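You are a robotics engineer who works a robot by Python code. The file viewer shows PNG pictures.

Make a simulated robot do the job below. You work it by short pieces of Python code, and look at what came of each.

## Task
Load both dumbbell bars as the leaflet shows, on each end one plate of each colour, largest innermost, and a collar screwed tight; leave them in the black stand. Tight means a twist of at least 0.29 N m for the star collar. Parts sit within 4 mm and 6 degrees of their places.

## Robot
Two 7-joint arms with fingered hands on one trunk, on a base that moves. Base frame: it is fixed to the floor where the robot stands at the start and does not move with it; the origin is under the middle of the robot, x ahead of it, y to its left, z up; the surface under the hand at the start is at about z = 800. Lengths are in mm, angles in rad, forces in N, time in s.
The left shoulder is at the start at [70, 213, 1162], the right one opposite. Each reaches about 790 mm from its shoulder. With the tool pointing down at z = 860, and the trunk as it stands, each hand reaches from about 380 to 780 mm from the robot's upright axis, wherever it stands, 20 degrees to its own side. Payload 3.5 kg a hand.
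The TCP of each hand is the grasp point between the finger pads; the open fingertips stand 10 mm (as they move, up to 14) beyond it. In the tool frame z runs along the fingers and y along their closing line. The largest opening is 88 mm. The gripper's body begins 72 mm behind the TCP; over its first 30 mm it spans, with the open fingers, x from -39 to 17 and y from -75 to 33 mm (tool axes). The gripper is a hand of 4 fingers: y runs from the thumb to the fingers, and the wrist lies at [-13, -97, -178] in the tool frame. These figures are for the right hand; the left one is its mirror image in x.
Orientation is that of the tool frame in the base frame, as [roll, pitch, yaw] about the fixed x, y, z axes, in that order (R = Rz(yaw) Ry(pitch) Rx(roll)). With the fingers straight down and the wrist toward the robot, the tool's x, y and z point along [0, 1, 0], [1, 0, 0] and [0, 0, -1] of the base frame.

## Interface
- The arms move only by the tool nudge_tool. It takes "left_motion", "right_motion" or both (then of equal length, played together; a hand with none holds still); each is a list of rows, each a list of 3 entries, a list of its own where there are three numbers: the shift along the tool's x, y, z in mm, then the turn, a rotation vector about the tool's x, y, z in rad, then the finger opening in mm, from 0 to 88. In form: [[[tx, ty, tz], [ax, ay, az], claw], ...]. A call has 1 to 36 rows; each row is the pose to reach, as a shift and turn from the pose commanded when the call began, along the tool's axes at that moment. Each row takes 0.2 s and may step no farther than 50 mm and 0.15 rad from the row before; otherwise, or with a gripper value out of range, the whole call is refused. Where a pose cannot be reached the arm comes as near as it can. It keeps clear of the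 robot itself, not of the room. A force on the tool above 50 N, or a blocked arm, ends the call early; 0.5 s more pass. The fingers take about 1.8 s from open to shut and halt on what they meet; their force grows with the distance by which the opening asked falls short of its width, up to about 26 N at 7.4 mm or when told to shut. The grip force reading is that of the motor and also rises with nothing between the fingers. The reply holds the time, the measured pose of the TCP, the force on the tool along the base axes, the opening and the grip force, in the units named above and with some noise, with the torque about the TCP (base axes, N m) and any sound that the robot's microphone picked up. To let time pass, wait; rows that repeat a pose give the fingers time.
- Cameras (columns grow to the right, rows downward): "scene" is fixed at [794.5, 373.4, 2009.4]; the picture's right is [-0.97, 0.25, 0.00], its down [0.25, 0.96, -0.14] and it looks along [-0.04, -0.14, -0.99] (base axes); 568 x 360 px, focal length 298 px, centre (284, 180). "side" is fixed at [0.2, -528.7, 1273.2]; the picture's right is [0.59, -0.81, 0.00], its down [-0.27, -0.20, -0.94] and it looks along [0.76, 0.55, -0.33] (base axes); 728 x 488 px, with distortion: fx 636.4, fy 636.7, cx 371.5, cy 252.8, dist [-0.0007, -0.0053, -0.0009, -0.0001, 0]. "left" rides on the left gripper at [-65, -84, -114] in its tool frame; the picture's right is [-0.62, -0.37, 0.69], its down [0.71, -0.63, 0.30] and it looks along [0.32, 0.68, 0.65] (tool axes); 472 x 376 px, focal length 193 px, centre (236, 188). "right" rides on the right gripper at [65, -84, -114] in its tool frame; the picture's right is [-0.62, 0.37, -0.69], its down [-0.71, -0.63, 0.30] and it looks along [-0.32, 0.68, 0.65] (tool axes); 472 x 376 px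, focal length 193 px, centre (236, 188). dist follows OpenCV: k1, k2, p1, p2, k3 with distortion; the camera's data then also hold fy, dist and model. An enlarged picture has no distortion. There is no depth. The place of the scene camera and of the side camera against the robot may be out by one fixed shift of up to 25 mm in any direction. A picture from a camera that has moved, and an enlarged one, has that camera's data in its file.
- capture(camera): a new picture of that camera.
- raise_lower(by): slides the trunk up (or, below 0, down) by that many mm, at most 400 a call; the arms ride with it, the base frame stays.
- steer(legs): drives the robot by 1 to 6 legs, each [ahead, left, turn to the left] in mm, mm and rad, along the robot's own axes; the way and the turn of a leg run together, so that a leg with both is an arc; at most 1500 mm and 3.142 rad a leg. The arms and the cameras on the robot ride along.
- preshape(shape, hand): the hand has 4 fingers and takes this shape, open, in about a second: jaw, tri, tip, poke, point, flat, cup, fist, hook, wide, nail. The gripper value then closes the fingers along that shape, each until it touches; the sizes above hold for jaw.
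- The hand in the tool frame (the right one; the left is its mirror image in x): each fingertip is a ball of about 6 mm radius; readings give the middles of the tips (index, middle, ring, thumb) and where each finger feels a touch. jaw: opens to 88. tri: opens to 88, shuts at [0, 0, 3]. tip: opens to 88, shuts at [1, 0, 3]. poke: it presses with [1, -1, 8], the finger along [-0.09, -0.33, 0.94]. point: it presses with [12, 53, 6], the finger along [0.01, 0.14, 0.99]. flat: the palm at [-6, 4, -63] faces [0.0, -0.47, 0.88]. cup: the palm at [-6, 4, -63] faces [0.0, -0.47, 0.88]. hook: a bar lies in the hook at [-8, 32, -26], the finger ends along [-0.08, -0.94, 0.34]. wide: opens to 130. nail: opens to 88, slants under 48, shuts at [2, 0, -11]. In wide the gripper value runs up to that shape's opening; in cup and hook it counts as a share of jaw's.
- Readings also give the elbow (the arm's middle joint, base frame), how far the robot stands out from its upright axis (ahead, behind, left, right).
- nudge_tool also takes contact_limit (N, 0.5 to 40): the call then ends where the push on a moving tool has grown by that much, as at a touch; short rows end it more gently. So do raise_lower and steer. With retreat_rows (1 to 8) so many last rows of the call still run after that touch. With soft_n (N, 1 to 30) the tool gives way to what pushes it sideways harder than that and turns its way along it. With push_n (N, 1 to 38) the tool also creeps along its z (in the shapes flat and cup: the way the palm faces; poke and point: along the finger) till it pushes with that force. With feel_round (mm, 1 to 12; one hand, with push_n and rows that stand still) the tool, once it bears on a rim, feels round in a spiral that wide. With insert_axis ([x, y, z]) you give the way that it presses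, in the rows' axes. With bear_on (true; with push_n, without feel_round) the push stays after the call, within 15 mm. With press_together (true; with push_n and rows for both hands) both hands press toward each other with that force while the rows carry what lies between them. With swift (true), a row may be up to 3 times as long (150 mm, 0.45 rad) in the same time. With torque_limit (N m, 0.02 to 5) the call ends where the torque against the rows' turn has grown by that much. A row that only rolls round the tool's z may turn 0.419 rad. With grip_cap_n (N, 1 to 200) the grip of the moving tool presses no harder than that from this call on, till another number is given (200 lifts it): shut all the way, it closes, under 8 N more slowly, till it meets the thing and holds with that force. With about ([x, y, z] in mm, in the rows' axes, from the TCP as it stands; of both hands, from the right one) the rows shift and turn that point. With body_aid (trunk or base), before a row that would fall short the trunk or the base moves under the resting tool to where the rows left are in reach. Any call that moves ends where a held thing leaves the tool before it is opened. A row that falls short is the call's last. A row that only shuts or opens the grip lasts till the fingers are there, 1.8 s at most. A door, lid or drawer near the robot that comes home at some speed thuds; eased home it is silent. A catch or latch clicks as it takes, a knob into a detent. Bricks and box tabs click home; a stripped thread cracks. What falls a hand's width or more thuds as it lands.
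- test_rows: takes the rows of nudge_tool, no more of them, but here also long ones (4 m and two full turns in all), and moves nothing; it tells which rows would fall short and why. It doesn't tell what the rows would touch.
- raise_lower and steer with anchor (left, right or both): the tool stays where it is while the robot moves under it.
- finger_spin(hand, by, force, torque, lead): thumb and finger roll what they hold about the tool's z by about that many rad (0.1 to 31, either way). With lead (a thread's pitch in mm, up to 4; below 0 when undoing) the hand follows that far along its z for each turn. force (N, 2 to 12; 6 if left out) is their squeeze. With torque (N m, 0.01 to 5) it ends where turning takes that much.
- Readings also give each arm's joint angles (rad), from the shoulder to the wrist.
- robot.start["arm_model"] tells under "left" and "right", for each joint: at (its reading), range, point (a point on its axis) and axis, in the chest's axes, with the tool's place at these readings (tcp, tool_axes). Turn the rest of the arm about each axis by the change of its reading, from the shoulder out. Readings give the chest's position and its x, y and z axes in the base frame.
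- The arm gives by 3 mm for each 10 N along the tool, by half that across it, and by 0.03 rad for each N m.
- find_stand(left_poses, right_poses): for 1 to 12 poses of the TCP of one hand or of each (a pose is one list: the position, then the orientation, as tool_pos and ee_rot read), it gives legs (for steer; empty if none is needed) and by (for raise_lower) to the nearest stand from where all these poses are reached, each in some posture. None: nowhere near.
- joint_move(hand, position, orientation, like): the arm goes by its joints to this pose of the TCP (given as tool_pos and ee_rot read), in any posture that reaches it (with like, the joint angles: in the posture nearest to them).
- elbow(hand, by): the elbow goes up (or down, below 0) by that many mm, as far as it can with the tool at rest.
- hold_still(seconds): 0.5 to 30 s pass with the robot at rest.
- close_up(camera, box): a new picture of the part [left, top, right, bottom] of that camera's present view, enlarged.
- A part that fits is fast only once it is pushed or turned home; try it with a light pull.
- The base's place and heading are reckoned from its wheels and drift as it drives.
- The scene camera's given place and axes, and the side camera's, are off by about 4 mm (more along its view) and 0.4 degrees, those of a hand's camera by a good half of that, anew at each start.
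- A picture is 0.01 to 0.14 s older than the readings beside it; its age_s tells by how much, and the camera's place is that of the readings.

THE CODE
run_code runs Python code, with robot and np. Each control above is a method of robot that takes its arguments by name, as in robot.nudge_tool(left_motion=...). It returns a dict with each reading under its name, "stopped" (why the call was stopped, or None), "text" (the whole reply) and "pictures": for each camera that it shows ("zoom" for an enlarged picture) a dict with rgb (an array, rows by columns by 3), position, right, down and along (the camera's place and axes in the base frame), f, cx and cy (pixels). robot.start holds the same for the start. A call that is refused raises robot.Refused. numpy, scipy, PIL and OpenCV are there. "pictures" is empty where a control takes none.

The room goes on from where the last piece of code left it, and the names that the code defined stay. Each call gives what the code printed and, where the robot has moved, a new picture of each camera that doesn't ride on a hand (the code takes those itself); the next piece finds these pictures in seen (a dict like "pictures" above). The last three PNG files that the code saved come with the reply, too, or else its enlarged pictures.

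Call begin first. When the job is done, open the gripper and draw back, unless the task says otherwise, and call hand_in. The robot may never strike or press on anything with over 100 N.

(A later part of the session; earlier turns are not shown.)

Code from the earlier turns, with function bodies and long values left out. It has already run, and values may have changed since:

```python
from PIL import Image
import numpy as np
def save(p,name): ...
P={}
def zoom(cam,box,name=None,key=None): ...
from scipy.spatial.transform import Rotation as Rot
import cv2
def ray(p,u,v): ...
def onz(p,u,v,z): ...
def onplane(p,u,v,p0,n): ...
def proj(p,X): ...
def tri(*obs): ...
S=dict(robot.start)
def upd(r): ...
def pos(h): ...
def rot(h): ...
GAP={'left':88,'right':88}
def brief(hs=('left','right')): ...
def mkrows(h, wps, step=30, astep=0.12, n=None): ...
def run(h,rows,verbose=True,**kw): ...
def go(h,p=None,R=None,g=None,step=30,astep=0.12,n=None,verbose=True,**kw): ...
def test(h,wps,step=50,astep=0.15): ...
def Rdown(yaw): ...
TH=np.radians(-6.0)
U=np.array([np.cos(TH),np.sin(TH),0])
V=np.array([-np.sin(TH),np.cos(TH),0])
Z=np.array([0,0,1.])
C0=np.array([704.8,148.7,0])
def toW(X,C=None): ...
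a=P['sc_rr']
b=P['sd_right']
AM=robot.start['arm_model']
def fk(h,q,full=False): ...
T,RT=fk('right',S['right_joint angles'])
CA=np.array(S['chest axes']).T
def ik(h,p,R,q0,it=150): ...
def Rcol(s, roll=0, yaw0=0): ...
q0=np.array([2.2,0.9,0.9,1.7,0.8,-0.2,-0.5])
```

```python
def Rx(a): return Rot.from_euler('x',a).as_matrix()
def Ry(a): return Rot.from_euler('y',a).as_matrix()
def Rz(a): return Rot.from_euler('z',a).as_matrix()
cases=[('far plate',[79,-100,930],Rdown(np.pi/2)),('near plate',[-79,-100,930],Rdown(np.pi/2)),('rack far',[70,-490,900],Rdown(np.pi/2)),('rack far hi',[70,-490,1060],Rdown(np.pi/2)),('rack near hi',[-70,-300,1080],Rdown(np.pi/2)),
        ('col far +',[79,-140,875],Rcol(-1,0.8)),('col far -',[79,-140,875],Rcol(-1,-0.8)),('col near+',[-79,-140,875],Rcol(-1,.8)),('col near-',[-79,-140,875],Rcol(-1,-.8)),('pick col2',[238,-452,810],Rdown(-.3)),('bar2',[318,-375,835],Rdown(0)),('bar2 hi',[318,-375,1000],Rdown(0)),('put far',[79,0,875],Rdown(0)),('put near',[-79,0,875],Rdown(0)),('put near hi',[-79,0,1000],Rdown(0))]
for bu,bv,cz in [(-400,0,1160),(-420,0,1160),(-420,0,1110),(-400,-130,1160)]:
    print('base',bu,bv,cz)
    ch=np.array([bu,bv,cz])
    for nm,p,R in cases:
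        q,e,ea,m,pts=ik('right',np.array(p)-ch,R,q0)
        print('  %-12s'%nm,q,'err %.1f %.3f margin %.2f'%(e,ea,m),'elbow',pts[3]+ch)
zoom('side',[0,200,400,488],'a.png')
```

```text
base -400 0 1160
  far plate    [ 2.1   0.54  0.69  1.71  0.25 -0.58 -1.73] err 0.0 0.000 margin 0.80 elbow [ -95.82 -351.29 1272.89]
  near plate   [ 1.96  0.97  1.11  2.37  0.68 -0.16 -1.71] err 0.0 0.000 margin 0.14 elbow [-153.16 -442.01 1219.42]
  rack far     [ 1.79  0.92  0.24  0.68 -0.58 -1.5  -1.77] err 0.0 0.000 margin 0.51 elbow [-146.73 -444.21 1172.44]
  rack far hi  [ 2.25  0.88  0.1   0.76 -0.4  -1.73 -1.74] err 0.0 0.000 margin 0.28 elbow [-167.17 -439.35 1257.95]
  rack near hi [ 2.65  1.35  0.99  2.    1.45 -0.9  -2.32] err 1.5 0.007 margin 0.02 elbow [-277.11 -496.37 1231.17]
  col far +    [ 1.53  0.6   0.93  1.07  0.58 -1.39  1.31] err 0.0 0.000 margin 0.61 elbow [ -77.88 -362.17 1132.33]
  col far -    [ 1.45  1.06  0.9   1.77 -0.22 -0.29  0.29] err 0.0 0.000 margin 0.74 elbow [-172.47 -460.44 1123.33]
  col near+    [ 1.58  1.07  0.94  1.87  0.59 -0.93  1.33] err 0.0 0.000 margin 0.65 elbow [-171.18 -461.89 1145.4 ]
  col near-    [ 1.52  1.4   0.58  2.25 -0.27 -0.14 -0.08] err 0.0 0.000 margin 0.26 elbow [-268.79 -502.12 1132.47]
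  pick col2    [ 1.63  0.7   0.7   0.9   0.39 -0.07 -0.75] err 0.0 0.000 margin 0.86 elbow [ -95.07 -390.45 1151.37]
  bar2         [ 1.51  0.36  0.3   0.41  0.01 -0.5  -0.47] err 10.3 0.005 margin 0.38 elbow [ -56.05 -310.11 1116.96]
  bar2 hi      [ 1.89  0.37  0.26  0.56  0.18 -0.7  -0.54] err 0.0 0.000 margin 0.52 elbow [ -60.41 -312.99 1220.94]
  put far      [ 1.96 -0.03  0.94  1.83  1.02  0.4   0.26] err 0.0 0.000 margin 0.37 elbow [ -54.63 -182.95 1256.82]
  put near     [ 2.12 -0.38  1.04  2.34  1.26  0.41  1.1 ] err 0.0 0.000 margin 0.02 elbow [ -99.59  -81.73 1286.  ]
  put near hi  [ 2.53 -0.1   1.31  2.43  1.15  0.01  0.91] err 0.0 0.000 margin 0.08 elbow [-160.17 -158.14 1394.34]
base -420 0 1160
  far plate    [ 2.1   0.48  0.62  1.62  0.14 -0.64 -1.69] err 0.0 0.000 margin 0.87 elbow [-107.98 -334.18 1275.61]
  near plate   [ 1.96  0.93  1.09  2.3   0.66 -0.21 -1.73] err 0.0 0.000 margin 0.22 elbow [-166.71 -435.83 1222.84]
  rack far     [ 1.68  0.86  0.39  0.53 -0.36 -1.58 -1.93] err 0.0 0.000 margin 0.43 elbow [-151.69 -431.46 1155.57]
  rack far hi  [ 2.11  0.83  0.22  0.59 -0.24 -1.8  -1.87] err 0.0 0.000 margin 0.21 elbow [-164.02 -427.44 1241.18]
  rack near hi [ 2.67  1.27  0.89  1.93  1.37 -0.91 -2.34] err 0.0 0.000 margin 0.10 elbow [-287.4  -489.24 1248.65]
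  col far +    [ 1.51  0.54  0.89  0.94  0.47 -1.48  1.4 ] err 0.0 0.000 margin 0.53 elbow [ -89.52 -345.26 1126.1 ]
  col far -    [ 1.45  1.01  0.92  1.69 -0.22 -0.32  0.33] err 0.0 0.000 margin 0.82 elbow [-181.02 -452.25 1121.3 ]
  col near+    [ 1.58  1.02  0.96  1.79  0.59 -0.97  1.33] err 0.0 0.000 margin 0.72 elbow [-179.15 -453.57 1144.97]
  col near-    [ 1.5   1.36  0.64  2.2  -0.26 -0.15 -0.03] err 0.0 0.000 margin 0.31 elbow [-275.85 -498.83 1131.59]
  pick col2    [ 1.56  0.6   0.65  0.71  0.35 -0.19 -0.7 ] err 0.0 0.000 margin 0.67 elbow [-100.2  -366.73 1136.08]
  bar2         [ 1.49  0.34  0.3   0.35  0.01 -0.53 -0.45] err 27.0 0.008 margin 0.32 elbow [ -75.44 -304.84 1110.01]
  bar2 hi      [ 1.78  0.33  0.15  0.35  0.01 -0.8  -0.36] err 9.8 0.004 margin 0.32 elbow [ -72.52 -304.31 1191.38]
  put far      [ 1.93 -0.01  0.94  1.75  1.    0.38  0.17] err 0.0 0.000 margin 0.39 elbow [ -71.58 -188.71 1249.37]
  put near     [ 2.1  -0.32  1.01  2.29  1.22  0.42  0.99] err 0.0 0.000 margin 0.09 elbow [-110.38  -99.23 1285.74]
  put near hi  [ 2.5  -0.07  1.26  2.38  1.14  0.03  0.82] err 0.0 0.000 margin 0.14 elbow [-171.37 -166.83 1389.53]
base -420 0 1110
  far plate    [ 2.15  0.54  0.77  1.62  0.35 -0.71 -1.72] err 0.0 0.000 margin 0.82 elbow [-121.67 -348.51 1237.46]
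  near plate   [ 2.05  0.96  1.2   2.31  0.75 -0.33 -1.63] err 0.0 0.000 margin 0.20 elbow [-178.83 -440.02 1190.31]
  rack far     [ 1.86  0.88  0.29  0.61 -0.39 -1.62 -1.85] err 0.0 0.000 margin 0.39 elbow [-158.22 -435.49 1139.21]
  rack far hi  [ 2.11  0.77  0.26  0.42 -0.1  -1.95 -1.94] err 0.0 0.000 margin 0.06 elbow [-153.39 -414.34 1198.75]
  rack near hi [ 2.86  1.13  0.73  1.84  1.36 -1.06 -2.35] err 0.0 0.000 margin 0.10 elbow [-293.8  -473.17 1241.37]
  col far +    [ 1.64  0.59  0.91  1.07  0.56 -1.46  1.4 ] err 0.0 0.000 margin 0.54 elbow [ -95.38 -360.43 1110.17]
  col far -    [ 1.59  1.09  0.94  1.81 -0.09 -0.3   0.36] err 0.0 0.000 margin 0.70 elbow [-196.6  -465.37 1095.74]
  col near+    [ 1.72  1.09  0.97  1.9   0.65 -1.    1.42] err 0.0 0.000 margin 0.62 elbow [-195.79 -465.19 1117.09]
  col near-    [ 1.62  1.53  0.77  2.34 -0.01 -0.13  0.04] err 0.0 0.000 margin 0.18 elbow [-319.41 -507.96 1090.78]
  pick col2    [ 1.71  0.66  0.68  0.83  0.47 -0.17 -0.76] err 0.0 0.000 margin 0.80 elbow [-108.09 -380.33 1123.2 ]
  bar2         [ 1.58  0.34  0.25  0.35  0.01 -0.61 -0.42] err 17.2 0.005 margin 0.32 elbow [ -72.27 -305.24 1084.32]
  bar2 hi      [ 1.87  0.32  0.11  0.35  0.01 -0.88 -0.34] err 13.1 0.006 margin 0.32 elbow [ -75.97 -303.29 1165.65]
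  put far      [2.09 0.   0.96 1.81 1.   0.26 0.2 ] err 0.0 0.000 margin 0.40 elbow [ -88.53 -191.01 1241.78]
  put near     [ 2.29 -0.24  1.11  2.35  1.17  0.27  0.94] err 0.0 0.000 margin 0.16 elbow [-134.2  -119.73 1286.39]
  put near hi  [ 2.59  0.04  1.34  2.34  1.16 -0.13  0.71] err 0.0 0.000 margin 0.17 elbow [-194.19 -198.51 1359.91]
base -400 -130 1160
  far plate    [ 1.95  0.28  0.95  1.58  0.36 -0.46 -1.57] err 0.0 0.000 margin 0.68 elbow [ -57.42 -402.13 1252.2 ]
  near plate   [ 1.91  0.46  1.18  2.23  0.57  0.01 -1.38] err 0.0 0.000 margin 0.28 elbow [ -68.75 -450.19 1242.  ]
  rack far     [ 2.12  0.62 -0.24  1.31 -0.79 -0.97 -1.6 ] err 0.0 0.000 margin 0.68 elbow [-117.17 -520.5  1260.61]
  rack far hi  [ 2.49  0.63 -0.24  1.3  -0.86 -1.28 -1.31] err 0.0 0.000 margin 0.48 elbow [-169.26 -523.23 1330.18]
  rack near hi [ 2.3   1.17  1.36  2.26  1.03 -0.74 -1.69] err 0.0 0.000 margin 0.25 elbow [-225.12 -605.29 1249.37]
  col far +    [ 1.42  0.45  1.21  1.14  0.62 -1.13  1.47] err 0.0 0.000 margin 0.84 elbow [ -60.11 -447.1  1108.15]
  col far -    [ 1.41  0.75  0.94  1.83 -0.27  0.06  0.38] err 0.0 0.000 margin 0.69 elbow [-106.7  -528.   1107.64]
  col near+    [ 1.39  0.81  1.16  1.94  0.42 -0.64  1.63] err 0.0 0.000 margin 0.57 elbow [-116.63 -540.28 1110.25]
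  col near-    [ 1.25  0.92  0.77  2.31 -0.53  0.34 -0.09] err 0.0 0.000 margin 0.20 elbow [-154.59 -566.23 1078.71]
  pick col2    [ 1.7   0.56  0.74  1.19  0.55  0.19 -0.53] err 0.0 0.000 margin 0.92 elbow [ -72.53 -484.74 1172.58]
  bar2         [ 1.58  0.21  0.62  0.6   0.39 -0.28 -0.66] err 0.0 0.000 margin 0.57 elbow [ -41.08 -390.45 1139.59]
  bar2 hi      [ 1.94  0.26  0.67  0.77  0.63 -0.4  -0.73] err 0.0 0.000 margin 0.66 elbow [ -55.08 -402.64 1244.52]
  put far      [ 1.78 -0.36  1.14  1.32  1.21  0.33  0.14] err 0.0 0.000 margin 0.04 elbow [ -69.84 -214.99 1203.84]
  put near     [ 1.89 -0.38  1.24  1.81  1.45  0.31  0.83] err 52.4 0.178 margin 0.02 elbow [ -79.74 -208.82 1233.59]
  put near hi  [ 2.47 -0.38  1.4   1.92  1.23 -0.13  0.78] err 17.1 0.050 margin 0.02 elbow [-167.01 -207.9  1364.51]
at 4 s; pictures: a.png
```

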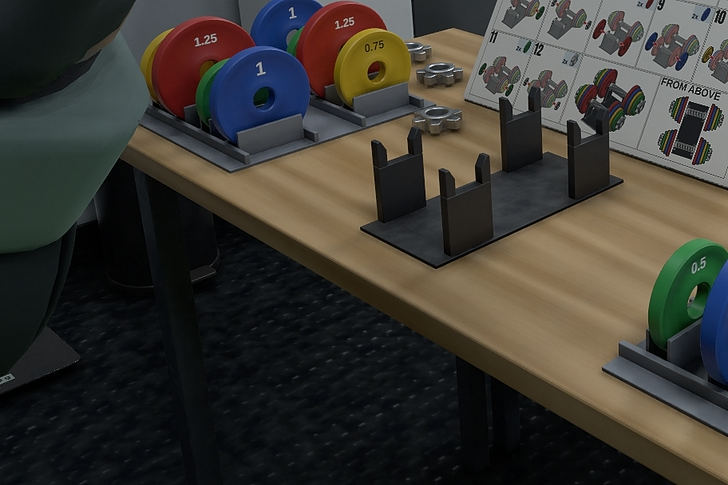

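```python
def base(): return np.array(S['robot x, y, heading'],float)
def drive_to(xy,th=TH,**kw):
    b=base(); legs=[]
    if abs(th-b[2])>0.012:
        legs.append([0,0,float(th-b[2])]); hd=th
    else: hd=b[2]
    d=np.array(xy[:2])-b[:2]; c,s=np.cos(hd),np.sin(hd)
    legs.append([float(c*d[0]+s*d[1]),float(-s*d[0]+c*d[1]),0])
    r=upd(robot.steer(legs=legs,**kw)); print('base',base(),'stop',r['stopped'],'chest',S['chest position'],S['chest axes'][0]); return r
def W2B(u,v,z=0,C=None):
    C=C0 if C is None else C
    return C+U*u+V*v+Z*z
r=drive_to(W2B(-480,0)); brief(); print(r['text'])
for h in ('left','right'):
    P[h]=robot.capture(camera=h)['pictures'][h]; save(P[h],h+'.png')
print({k:v for k,v in P['left'].items() if k!='rgb'})
```

```text
base [230.4 204.   -0.1] stop None chest [234.6, 203.7, 1160.7] [0.9945, -0.1045, -0.0027]
left p [ 758.3  400.1 1151.9] rpy [-3.138, 0.003, 1.467] F [0.7, 0.1, 0.0] T [-0.02, 0.0, -0.01] gap 87.8 gf 0.0 stop: None
right p [ 685.4  -58.2 1220.6] rpy [-3.139, 0.003, 1.466] F [0.1, 0.5, -0.2] T [-0.02, 0.01, 0.0] gap 87.7 gf 0.0 stop: None
time_s: 6.9
left_tool_pos: [758.3, 400.1, 1151.9]
left_ee_rot: [-3.138, 0.003, 1.467]
left_ft_force: [0.7, 0.1, 0.0]
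left_wrist_torque: [-0.02, 0.0, -0.01]
left_finger_gap: 87.8
left_grasp_force: 0.0
left_shape: jaw
left_fingertips: [[-5.9, 48.8, 1.8], [8.4, 49.3, 2.5], [22.9, 50.3, 0.1], [0.4, -50.5, 0.9]]
left_joint angles: [2.728, 0.756, 0.826, 1.883, 1.103, -0.236, -0.525]
left_elbow: [453.7, 582.0, 1364.9]
right_tool_pos: [685.4, -58.2, 1220.6]
right_ee_rot: [-3.139, 0.003, 1.466]
right_ft_force: [0.1, 0.5, -0.2]
right_wrist_torque: [-0.02, 0.01, 0.0]
right_finger_gap: 87.7
right_grasp_force: 0.0
right_shape: jaw
right_fingertips: [[4.7, 49.6, 2.0], [-8.9, 50.5, 2.9], [-23.1, 49.8, 0.3], [0.6, -50.4, 0.6]]
right_joint angles: [2.848, 0.623, 0.895, 1.806, 1.189, -0.424, -0.48]
right_elbow: [353.0, -178.1, 1396.0]
trunk travel left (down, up): [-724.0, 116.0]
robot x, y, heading: [230.4, 204.0, -0.104]
stands out: [567.0, 265.0, 478.0, 443.0]
chest position: [234.6, 203.7, 1160.7]
chest axes: [[0.9945, -0.1045, -0.0027], [0.1045, 0.9945, -0.0003], [0.0027, 0.0, 1.0]]
{'position': array([ 668.6,  345. , 1265.3]), 'right': array([-0.43, -0.58, -0.69]), 'down': array([-0.55,  0.78, -0.3 ]), 'along': array([ 0.71,  0.25, -0.66]), 'f': 192.8, 'cx': 236.0, 'cy': 188.0, 'age_s': 0.044}
at 7 s; pictures: scene, side, left.png, right.png
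```

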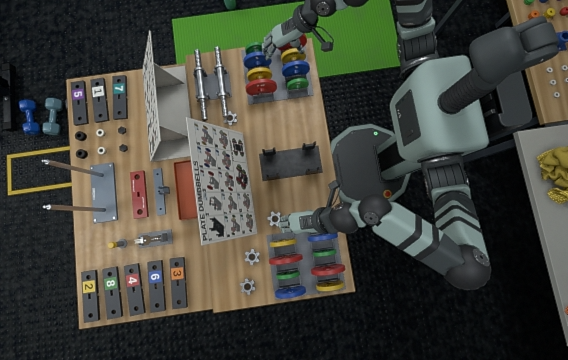

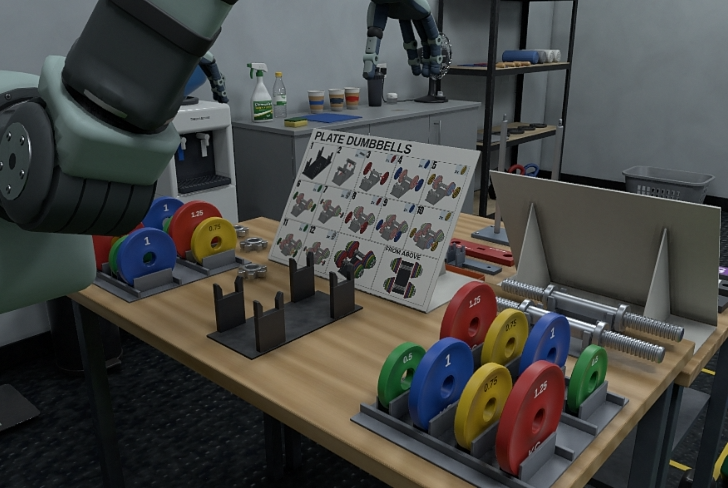

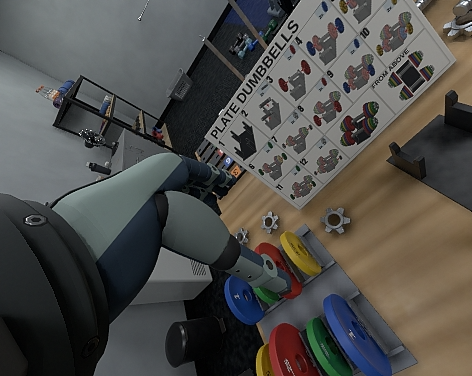

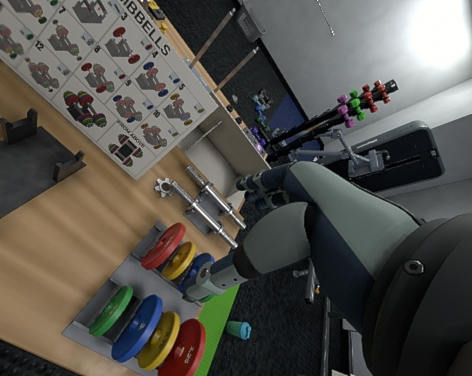

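```python
SG={'left':1,'right':-1}
def RW(R): return Rz(TH)@R
def Rpl(h): return Rz(TH)@Rdown(-SG[h]*np.pi/2)   # fingers toward the middle, thumb outside
def both(pl,Rl,gl,pr,Rr,gr,step=30,astep=0.12,**kw):
    n=max(len(mkrows('left',[(pl,Rl,gl)],step,astep)),len(mkrows('right',[(pr,Rr,gr)],step,astep)))
    a=mkrows('left',[(pl,Rl,gl)],n=n);b=mkrows('right',[(pr,Rr,gr)],n=n)
    r=upd(robot.nudge_tool(left_motion=a,right_motion=b,**kw)); GAP['left']=a[-1][2];GAP['right']=b[-1][2]; brief(); return r
test('right',[(W2B(0,-160,1020),Rpl('right'),88)]);test('left',[(W2B(0,160,1020),Rpl('left'),88)])
both(W2B(0,160,1020),Rpl('left'),88,W2B(0,-160,1020),Rpl('right'),88)
print(S['left_joint angles'],S['right_joint angles'])
def cap(h,name=None,key=None):
    p=robot.capture(camera=h)['pictures'][h]
    if name: save(p,name)
    if key: P[key]=p
    return p
cap('left','left.png','L1');cap('right','right.png','R1')
```

```text
every row is in reach
right fingertips at the last pose, as now bent (base frame): [[688.0, 38.0, 1018.0], [702.0, 38.0, 1017.0], [716.0, 36.0, 1020.0], [683.0, -61.0, 1019.0]]
every row is in reach
left fingertips at the last pose, as now bent (base frame): [[711.0, 260.0, 1017.0], [725.0, 257.0, 1017.0], [739.0, 256.0, 1020.0], [727.0, 358.0, 1019.0]]
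left p [ 723.2  308.8 1018.9] rpy [-3.139, 0.001, -0.105] F [0.2, 0.2, 0.8] T [-0.01, -0.01, 0.01] gap 87.8 gf 0.1 stop: None
right p [ 688.   -10.  1022.2] rpy [3.139, -0.001, 3.034] F [0.0, 0.4, -0.1] T [-0.02, -0.01, 0.0] gap 87.7 gf 0.1 stop: None
[2.307, 0.726, 0.761, 1.745, 0.503, -0.777, -1.827] [2.311, 0.757, 0.773, 1.74, 0.541, -0.796, -1.859]
at 11 s; pictures: scene, side, left.png, right.png
```

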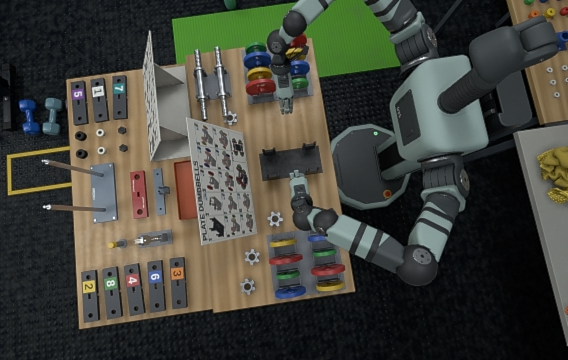

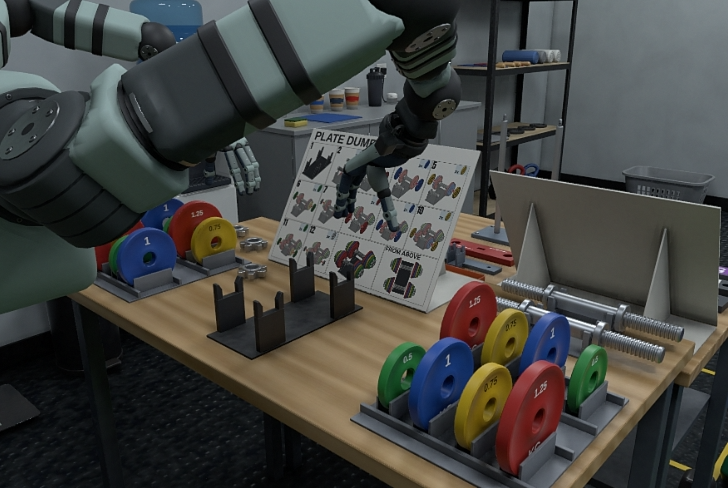

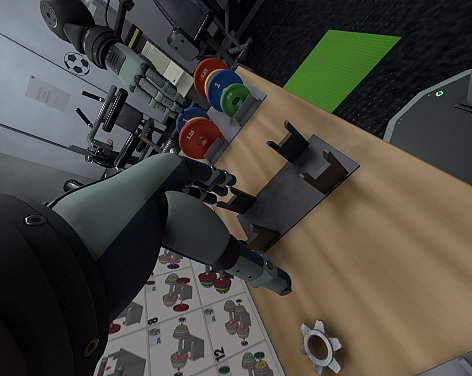

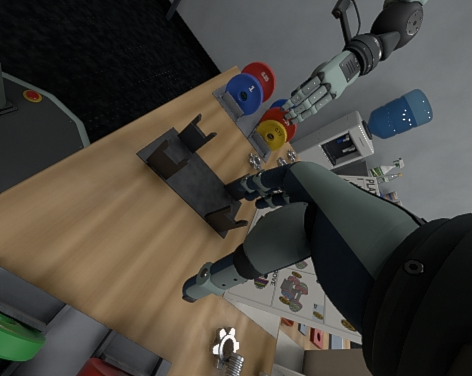

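```python
def stand_edges(par=None):
    # stand frame (u,v,z), z=0 top of the base plate
    d=dict(L=123.5,Wd=57.5,ub=79.2,vb=50.,hw=27.,t=4.5,hb=60.,ht=85.,sw=15.5,ch=6.,hc=9.)
    if par: d.update(par)
    E=[]
    L,Wd=d['L'],d['Wd']
    c=[(-L,-Wd,0),(L,-Wd,0),(L,Wd,0),(-L,Wd,0)]
    for i in range(4): E.append((c[i],c[(i+1)%4]))
    for su in(-1,1):
        for sv in(-1,1):
            hw,hb,ht,sw,ch,hc=d['hw'],d['hb'],d['ht'],d['sw'],d['ch'],d['hc']
            prof=[(-hw,0),(-hw,ht),(-sw-ch,ht),(-sw,ht-hc),(-sw,hb),(sw,hb),(sw,ht-hc),(sw+ch,ht),(hw,ht),(hw,0)]
            for dv in(-d['t'],d['t']):
                pts=[(su*d['ub']+a,sv*d['vb']+dv,b) for a,b in prof]
                for i in range(len(pts)): E.append((pts[i],pts[(i+1)%len(pts)]))
            for a,b in prof: E.append(((su*d['ub']+a,sv*d['vb']-d['t'],b),(su*d['ub']+a,sv*d['vb']+d['t'],b)))
    return np.array(E,float)
def draw(p,segs,name=None,col=(0,255,0),img=None,sc=2):
    im=img if img is not None else cv2.resize(p['rgb'],None,fx=sc,fy=sc,interpolation=cv2.INTER_CUBIC)
    im=np.ascontiguousarray(im)
    for s in segs:
        q=proj(p,s)*sc-0.5
        if np.abs(q).max()<1e4: cv2.polylines(im,[np.round(q*16).astype(np.int32)],False,col,1,cv2.LINE_AA,4)
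    if name: Image.fromarray(im).save(name)
    return im
def place(E,c,th): return E@Rz(th).T+np.array(c)
def zoom_at(cam,pts,name=None,key=None,pad=10,maxz=6):
    p=robot.capture(camera=cam)['pictures'][cam]; H,Wd=p['rgb'].shape[:2]
    q=proj(p,np.array(pts).reshape(-1,3)); lo=q.min(0)-pad;hi=q.max(0)+pad; c=(lo+hi)/2
    w=max(hi[0]-lo[0],(hi[1]-lo[1])*Wd/H,Wd/maxz); w=min(w,Wd); hh=w*H/Wd
    c=np.clip(c,[w/2,hh/2],[Wd-w/2,H-hh/2])
    box=[int(max(0,np.floor(c[0]-w/2))),int(max(0,np.floor(c[1]-hh/2))),int(min(Wd,np.ceil(c[0]+w/2))),int(min(H,np.ceil(c[1]+hh/2)))]
    z=robot.close_up(camera=cam,box=box)['pictures']['zoom']
    if cam in('left','right'): z['tp']=pos(cam);z['tR']=rot(cam);z['hand']=cam
    if name: save(z,name)
    if key: P[key]=z
    return z
E=place(stand_edges(),[704.8,148.7,810],TH)
a=zoom_at('left',E,key='L1');b=zoom_at('right',E,key='R1')
draw(a,E,'a.png');draw(b,E,'b.png');draw(P['sd_stand'],E,'c.png');
```

```text
at 11 s; pictures: a.png, b.png, c.png
```

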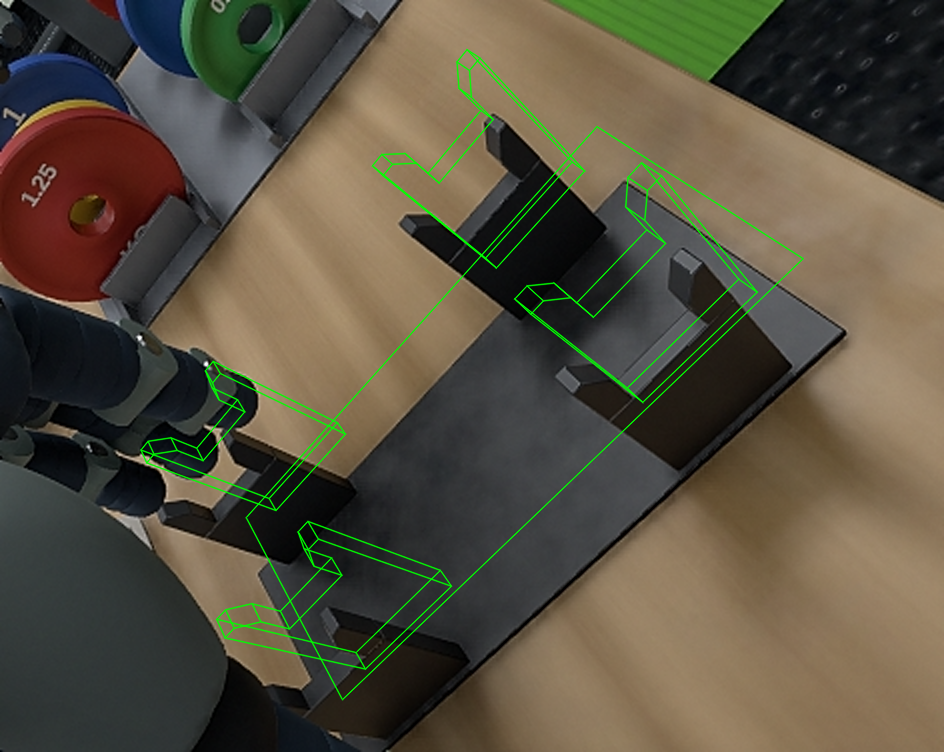

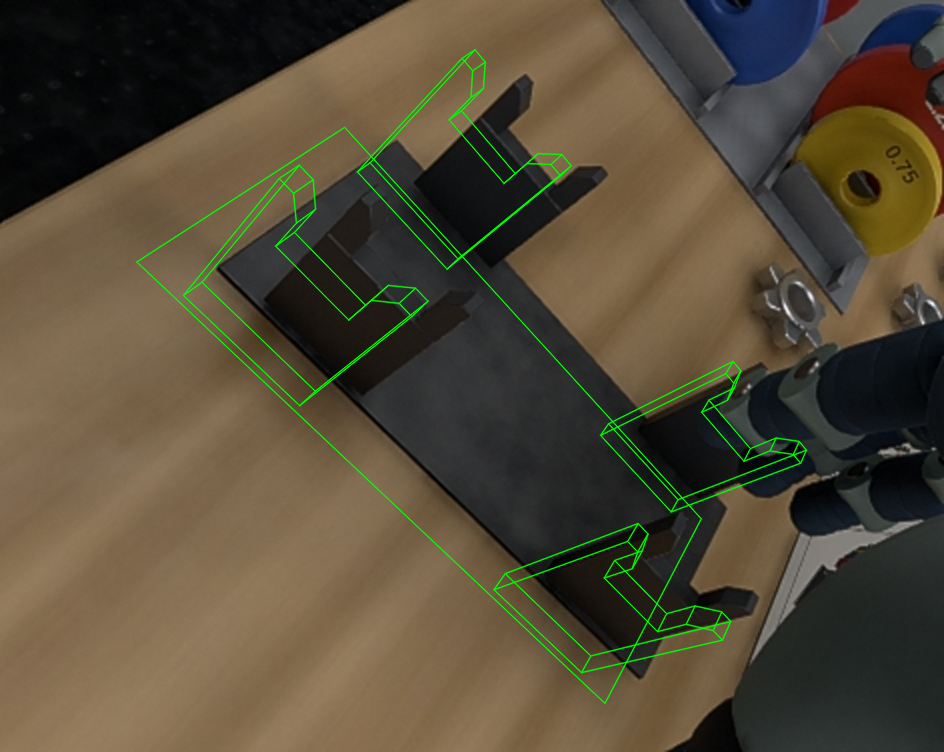

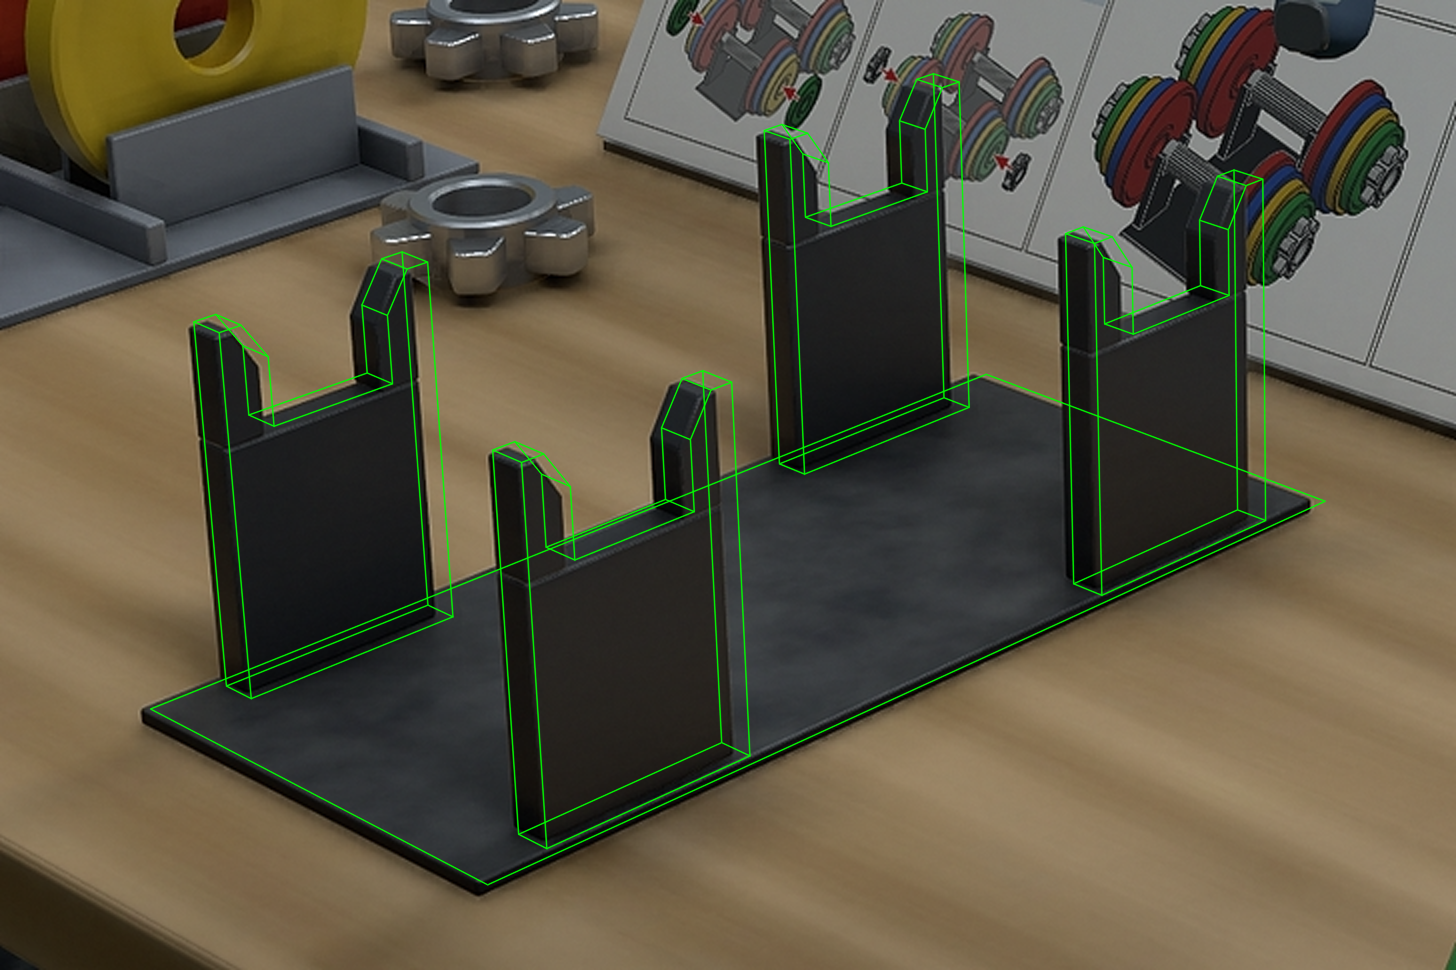

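```python
from scipy.optimize import least_squares
from scipy.ndimage import map_coordinates, gaussian_filter
SP=dict(L=123.5,Wd=57.5,ub=79.2,vb=50.,hw=25.5,t=4.5,hb=58.,ht=84.,sw=15.5,ch=6.,hc=9.)
def camR(p): return np.c_[p['right'],p['down'],p['along']]
def withpose(p,o,R):
    q=dict(p); q['position']=np.array(o);q['right'],q['down'],q['along']=R[:,0],R[:,1],R[:,2]; return q
def ortho(R):
    u,s,vt=np.linalg.svd(R); return u@vt
def pert(p,x): return withpose(p,np.array(p['position'])+x[:3],Rot.from_rotvec(x[3:6]).as_matrix()@ortho(camR(p)))
def stand_boxes(d):
    B=[]
    for su in(-1,1):
        for sv in(-1,1):
            u,v=su*d['ub'],sv*d['vb']
            B.append(([u-d['hw'],v-d['t'],0],[u+d['hw'],v+d['t'],d['hb']]))
            B.append(([u-d['hw'],v-d['t'],0],[u-d['sw'],v+d['t'],d['ht']-4]))
            B.append(([u+d['sw'],v-d['t'],0],[u+d['hw'],v+d['t'],d['ht']-4]))
    return np.array(B,float)
def visible(o,X,B):
    vis=np.ones(len(X),bool); D=X-o
    for lo,hi in B:
        t1=(lo+.15-o)/D;t2=(hi-.15-o)/D
        tn=np.minimum(t1,t2).max(1);tf=np.maximum(t1,t2).min(1)
        vis&=~((tn<tf)&(tn<1)&(tf>0))
    return vis
def find_edges(p,X,T,rng=6,thr=4,sig=0.8):
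    # X,T: 3D points and tangents. returns index, edge px, normal
    q=proj(p,X);q2=proj(p,X+T*0.1);t=q2-q;t/=np.linalg.norm(t,axis=1)[:,None]+1e-12;n=np.c_[-t[:,1],t[:,0]]
    im=np.stack([gaussian_filter(np.sqrt(p['rgb'][...,c].astype(float))*16,sig) for c in range(3)],-1)
    s=np.arange(-rng-1,rng+1.01,0.25); H,Wd=im.shape[:2]
    prof=0
    for a in(-1,0,1):
        pts=q[:,None,:]+n[:,None,:]*s[None,:,None]+a*t[:,None,:]-0.5
        prof=prof+np.stack([map_coordinates(im[...,c],[pts[...,1],pts[...,0]],order=1,mode='nearest') for c in range(3)],-1)/3
    g=np.linalg.norm(prof[:,8:]-prof[:,:-8],axis=-1)/2; ss=s[4:-4]
    k=g.argmax(1); gm=g.max(1)
    ok=(gm>thr)&(k>0)&(k<len(ss)-1)&(q[:,0]>3)&(q[:,0]<Wd-3)&(q[:,1]>3)&(q[:,1]<H-3)
    return np.where(ok)[0],(q+n*ss[k][:,None])[ok],n[ok],gm[ok]
def stand_samples(d,idx=None):
    E=stand_edges(d)
    if idx is None:
        idx=[]
        for i,e in enumerate(E):
            m=max(1,int(np.linalg.norm(e[1]-e[0])/3))
            idx+=[(i,(j+.5)/m) for j in range(m)]
        idx=np.array(idx)
    e=E[idx[:,0].astype(int)]; T=e[:,1]-e[:,0]
    return e[:,0]+T*idx[:,1:2],T/np.linalg.norm(T,axis=1)[:,None],idx
def tostand(p,c,th):
    return withpose(p,Rz(-th)@(np.array(p['position'])-c),Rz(-th)@ortho(camR(p)))
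c00=np.array([704.8,148.7,810])
man={'L1':[((-123.5,57.5,0),(845,331)),((-123.5,-57.5,0),(625,180)),((123.5,-57.5,0),(259,571)),((-105,54.5,0),(791,367)),((-54,54.5,0),(679,469)),((-105,54.5,84),(702,261)),((-54,45.5,84),(555,378)),((-105,-54.5,84),(494,115)),((54,-45.5,0),(356,491))],
'R1':[((-123.5,-57.5,0),(218,267)),((-123.5,57.5,0),(398,141)),((123.5,-57.5,0),(640,676)),((123.5,57.5,0),(727,507)),((-105,-54.5,0),(264,300)),((-105,45.5,0),(414,184)),((-105,54.5,84),(526,74)),((-54,54.5,84),(607,175))],
'sd_stand':[((-123.5,57.5,0),(142,710)),((-123.5,-57.5,0),(480,886)),((123.5,-57.5,0),(1310,501)),((123.5,57.5,0),(974,374)),((-105,54.5,84),(190,327)),((105,-54.5,84),(1244,183))],
'sc_stand':[((-123.5,-57.5,0),(834,210)),((-123.5,57.5,0),(880,488)),((123.5,-57.5,0),(222,298)),((123.5,57.5,0),(260,578))]}
VS={}
for k,m in man.items():
    p=tostand(P[k],c00,TH); X=np.array([a for a,b in m],float);q=np.array([b for a,b in m])/2
    r=least_squares(lambda x:(proj(pert(p,np.r_[x,0,0,0]),X)-q).ravel(),np.zeros(3)); print(k,r.x,np.abs(r.fun).max())
    VS[k]=pert(p,np.r_[r.x,0,0,0])
```

```text
L1 [-10.89 -27.07   5.29] 1.9837690774305372
R1 [-15.31 -27.5    8.8 ] 0.9357042301670333
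sd_stand [-1.61 -5.83  2.42] 1.924335673534543
sc_stand [-2.2   0.71 -5.11] 1.4412537204260047
at 11 s; pictures: none, as the robot has not moved
```

```python
keys=['Wd','ub','vb','hw','t','hb','ht','sw','ch','hc']
def refine_views(VS,SP,free=keys,rngs=(4,3,2,2)):
    VS=dict(VS);SP=dict(SP);names=list(VS)
    for rng in rngs:
        obs={}
        for k in names:
            X,T,idx=stand_samples(SP); vis=visible(VS[k]['position'],X,stand_boxes(SP))
            i,q,n,g=find_edges(VS[k],X[vis],T[vis],rng,thr=5); obs[k]=(idx[vis][i],q,n)
        def f(x):
            d=dict(SP); d.update({kk:SP[kk]+x[j] for j,kk in enumerate(free)}); out=[]
            for m,k in enumerate(names):
                idx,q,n=obs[k]; X,T,_=stand_samples(d,idx); xx=x[len(free)+6*m:len(free)+6*m+6]*[1,1,1,.002,.002,.002]
                out.append(((proj(pert(VS[k],xx),X)-q)*n).sum(1))
            return np.concatenate(out)
        r=least_squares(f,np.zeros(len(free)+6*len(names)),loss='cauchy',f_scale=0.5,max_nfev=25)
        for j,kk in enumerate(free): SP[kk]+=r.x[j]
        for m,k in enumerate(names): VS[k]=pert(VS[k],r.x[len(free)+6*m:len(free)+6*m+6]*[1,1,1,.002,.002,.002])
    print('n',len(r.fun),'med res',np.median(np.abs(r.fun)))
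    return VS,SP
# first a 6-dof fit on the clicked points
for k,m in man.items():
    X=np.array([a for a,b in m],float);q=np.array([b for a,b in m])/2;p=VS[k]
    r=least_squares(lambda x:np.r_[(proj(pert(p,x),X)-q).ravel(),x[3:]*100],np.zeros(6)); VS[k]=pert(p,r.x)
VS,SP=refine_views(VS,SP)
print({k:round(v,2) for k,v in SP.items()})
for k in VS:
    p0=tostand(P[k],c00,TH); print(k,VS[k]['position']-p0['position'],np.degrees(Rot.from_matrix(camR(VS[k])@camR(p0).T).as_rotvec()))
E0=stand_edges(SP)
draw(VS['L1'],E0,'a.png');draw(VS['R1'],E0,'b.png');draw(VS['sd_stand'],E0,'c.png');
```

```text
n 3038 med res 0.25102632645522416
{'L': 123.5, 'Wd': np.float64(57.88), 'ub': np.float64(79.0), 'vb': np.float64(49.99), 'hw': np.float64(25.36), 't': np.float64(4.51), 'hb': np.float64(57.8), 'ht': np.float64(83.33), 'sw': np.float64(15.21), 'ch': np.float64(6.05), 'hc': np.float64(9.53)}
L1 [ -9.71 -28.83   1.81] [-0.17  0.15 -0.03]
R1 [-14.56 -24.6    5.75] [ 0.07  0.12 -0.08]
sd_stand [-1.5  -0.81 -2.54] [ 0.14 -0.05 -0.21]
sc_stand [-10.72  -5.93  -7.33] [ 0.3  -0.33  0.42]
at 11 s; pictures: a.png, b.png, c.png
```

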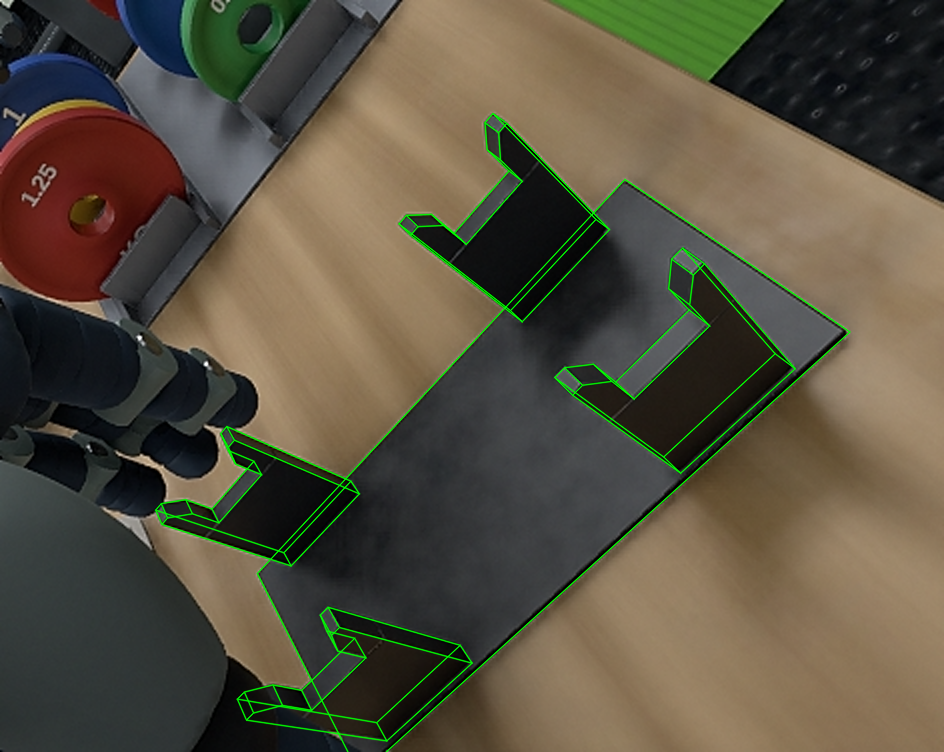

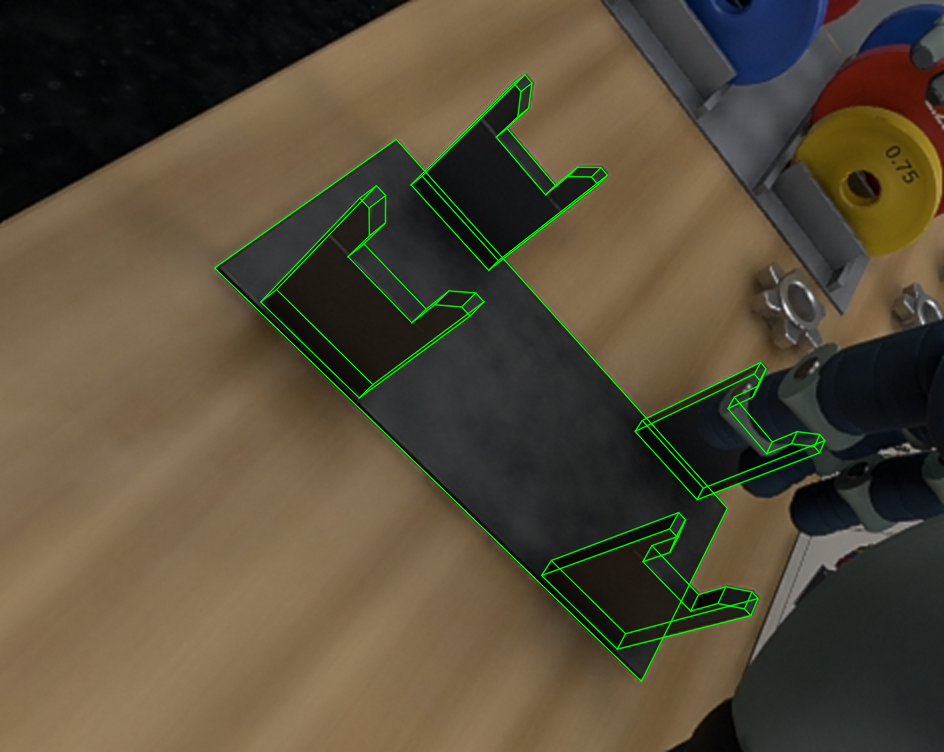

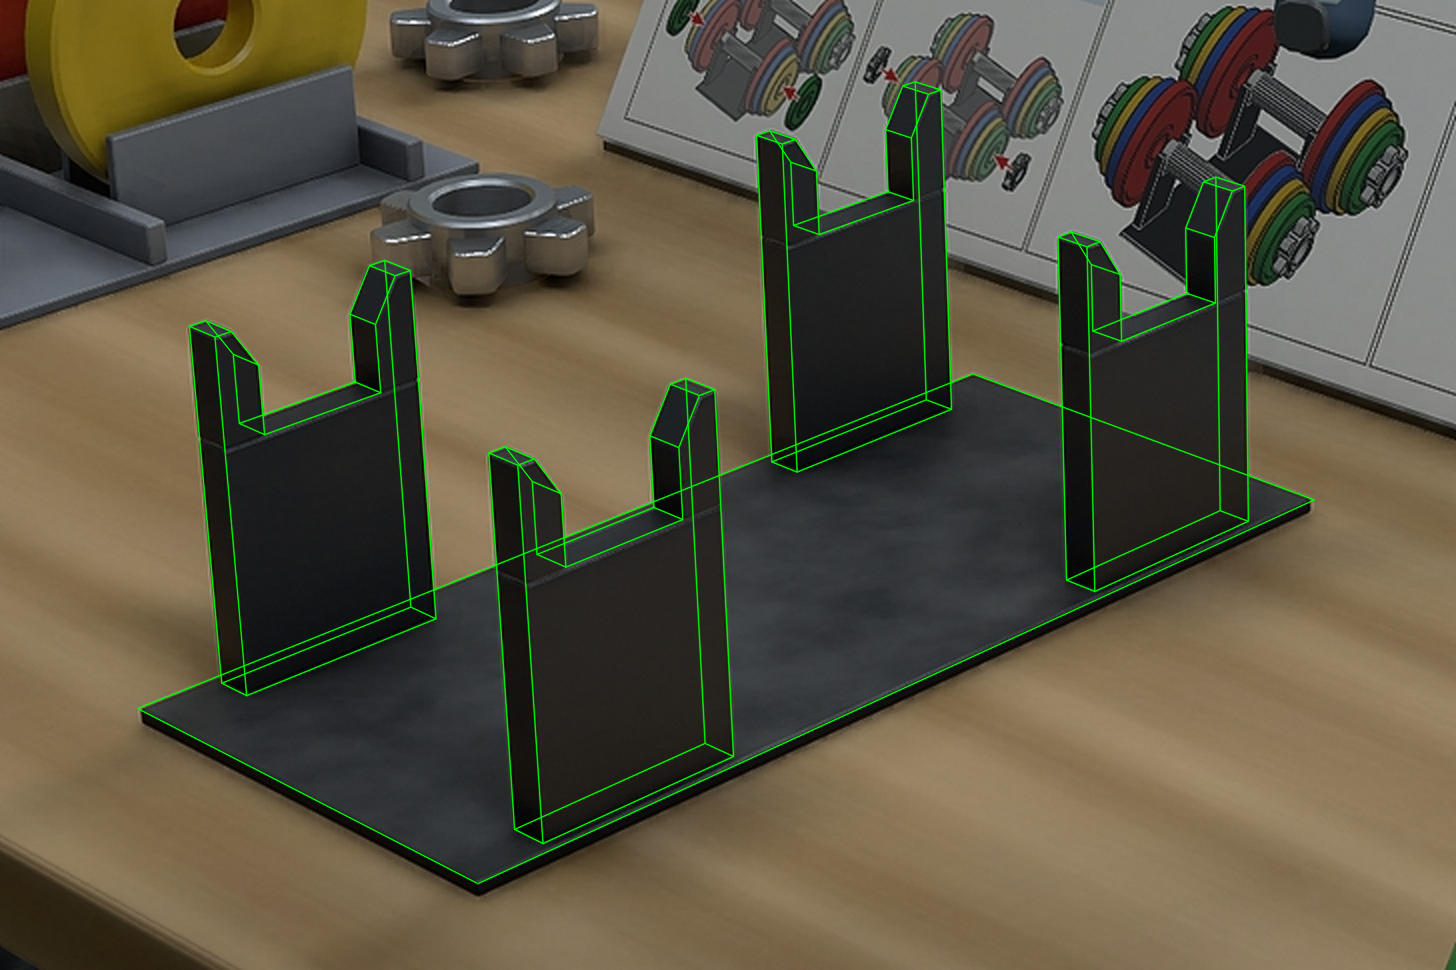

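```python
C0=np.array([716.8,175.7,0]); ZS=805.
def mirror(h,p,R):
    # p,R for the right hand in W; mirrored for the left
    if h=='right': return np.array(p,float),R
    M=np.diag([1,-1,1.]); return M@np.array(p,float),M@R@np.diag([-1,1,1.])
def WP(h,p,R):
    p,R=mirror(h,p,R); return W2B(*p),RW(R)
def both_m(p,R,g=88,**kw):
    a=WP('left',p,R);b=WP('right',p,R); return both(a[0],a[1],g,b[0],b[1],g,**kw)
CAL=[]
def calshot():
    upd(robot.hold_still(seconds=0.5))
    E=place(stand_edges(SP),C0+Z*ZS,TH)
    for h in('left','right'):
        CAL.append(zoom_at(h,E))
plan=[([40,-130,975],Rdown(np.pi/2)),([0,-110,1000],Rdown(np.pi/2)@Rx(0.5)),([20,-110,980],Rdown(np.pi/2)@Rx(1.1)),([10,-120,1000],Rdown(np.pi/4)),([20,-100,1010],Rdown(0.3)@Ry(0.3))]
for p,R in plan: print(R[:,2])
```

```text
[ 0.  0. -1.]
[-0.   -0.48 -0.88]
[-0.   -0.89 -0.45]
[ 0.  0. -1.]
[-0.09  0.28 -0.96]
at 11 s; pictures: none, as the robot has not moved
```

```python
calshot()
plan=[([40,-130,985],Rdown(np.pi/2)),([0,-120,1010],Rdown(np.pi/2)@Rx(0.35)),([10,-120,1000],Rdown(np.pi/4)),([30,-110,1020],Rdown(0.4)@Ry(0.4))]
for p,R in plan:
    r=both_m(p,R); 
    if r['stopped']: break
    calshot()
ims=[draw(c,place(stand_edges(SP),C0+Z*ZS,TH),sc=1) for c in CAL]
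Image.fromarray(np.vstack([np.hstack(ims[0::2]),np.hstack(ims[1::2])])).save('a.png')
```

```text
left p [769.4 301.1 983.8] rpy [-3.139, 0.001, -0.105] F [-0.5, -1.1, 0.0] T [0.02, -0.01, -0.01] gap 87.8 gf 0.1 stop: None
right p [744.4  43.4 985.8] rpy [-3.141, 0.004, 3.037] F [0.2, -0.4, 0.9] T [0.02, -0.01, 0.02] gap 87.7 gf 0.1 stop: None
left p [ 726.3  296.  1010.7] rpy [-2.793, -0.007, -0.107] F [-0.9, 0.3, 0.5] T [0.01, -0.05, -0.01] gap 87.8 gf 0.1 stop: None
right p [ 702.2   53.9 1010.4] rpy [-2.796, -0.003, 3.041] F [0.1, -0.5, -0.1] T [-0.02, -0.01, -0.02] gap 87.7 gf 0.1 stop: None
left p [ 740.8  292.4 1001.4] rpy [-3.137, 0.003, 0.683] F [0.3, 0.3, -1.2] T [0.02, 0.0, 0.01] gap 87.8 gf 0.0 stop: None
right p [ 713.3   56.8 1000. ] rpy [3.138, 0.001, 2.249] F [0.7, 0.6, 0.4] T [0.0, -0.01, 0.03] gap 87.7 gf 0.1 stop: None
left p [ 759.4  282.7 1021.1] rpy [-3.138, 0.398, 1.072] F [1.5, -0.4, 0.5] T [0.02, 0.01, 0.0] gap 87.8 gf 0.1 stop: None
right p [ 734.8   62.4 1020.9] rpy [-3.14, -0.396, 1.862] F [0.0, 0.2, 1.0] T [-0.02, 0.02, 0.02] gap 87.7 gf 0.0 stop: None
at 20 s; pictures: scene, side
```

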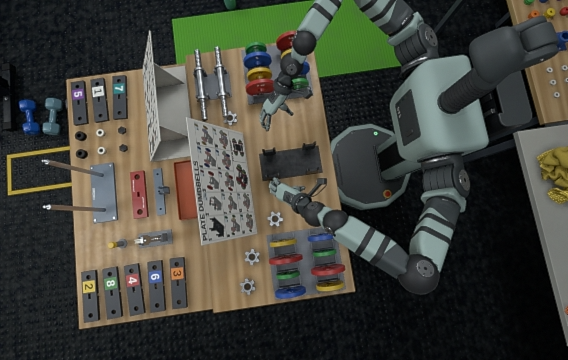

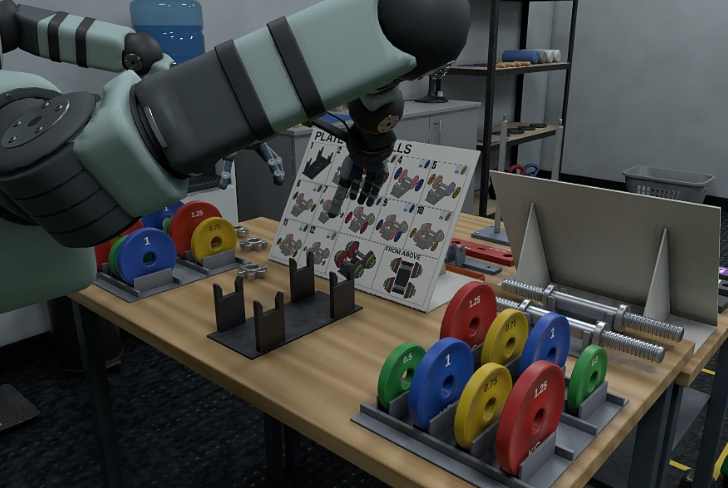

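```python
def fit_view(p,rngs=(12,8,5,3,2),prior=True):
    # p in the stand frame; refine its pose on the stand's edges
    X,T,idx=stand_samples(SP); p0=p; x=np.zeros(6)
    for j,rng in enumerate(rngs):
        pc=pert(p0,x); vis=visible(pc['position'],X,stand_boxes(SP))
        i,q,n,g=find_edges(pc,X[vis],T[vis],rng,thr=5); XX=X[vis][i]
        w=(1500 if j<2 else 100)
        r=least_squares(lambda x:np.r_[((proj(pert(p0,x),XX)-q)*n).sum(1),x[3:]*w],x,loss='cauchy',f_scale=max(0.5,rng/5),x_scale=[1,1,1,.003,.003,.003]); x=r.x
    res=r.fun[:-3]
    return pert(p0,x),x,(XX,q,n),(len(res),float(np.mean(np.abs(res)<0.7)))
FIT=[]
for c in CAL:
    p,x,ob,qual=fit_view(tostand(c,C0+Z*ZS,TH)); FIT.append((p,ob)); print(c['hand'],x[:3],np.degrees(x[3:]),qual)
E0=stand_edges(SP)
ims=[draw(f[0],E0,sc=1) for f in FIT]
Image.fromarray(np.vstack([np.hstack(ims[0:6:2]),np.hstack(ims[1:6:2])])).save('a.png')
Image.fromarray(np.vstack([np.hstack(ims[6::2]),np.hstack(ims[7::2])])).save('b.png')
```

```text
left [-0.63 -0.79 -3.07] [-0.15  0.15 -0.03] (744, 0.8548387096774194)
right [-5.52  3.41  0.7 ] [ 0.08  0.12 -0.08] (711, 0.819971870604782)
left [-2.57  0.52 -2.5 ] [-0.21  0.17  0.04] (714, 0.8123249299719888)
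right [-6.44  1.52  1.13] [ 0.13  0.02 -0.15] (725, 0.8234482758620689)
left [-1.69  1.39 -2.57] [-0.41  0.17  0.04] (670, 0.8)
right [-5.51  2.3  -0.68] [ 0.11  0.07 -0.14] (675, 0.8562962962962963)
left [-2.87  2.53 -2.99] [-0.29  0.13 -0.13] (798, 0.8395989974937343)
right [-4.39  3.17 -0.39] [ 0.24  0.05 -0.09] (757, 0.8229854689564069)
left [-4.37  0.74 -3.82] [-0.32 -0.08 -0.11] (799, 0.8986232790988736)
right [-2.79  1.82  1.02] [ 0.14  0.05 -0.11] (794, 0.8740554156171285)
at 20 s; pictures: a.png, b.png
```

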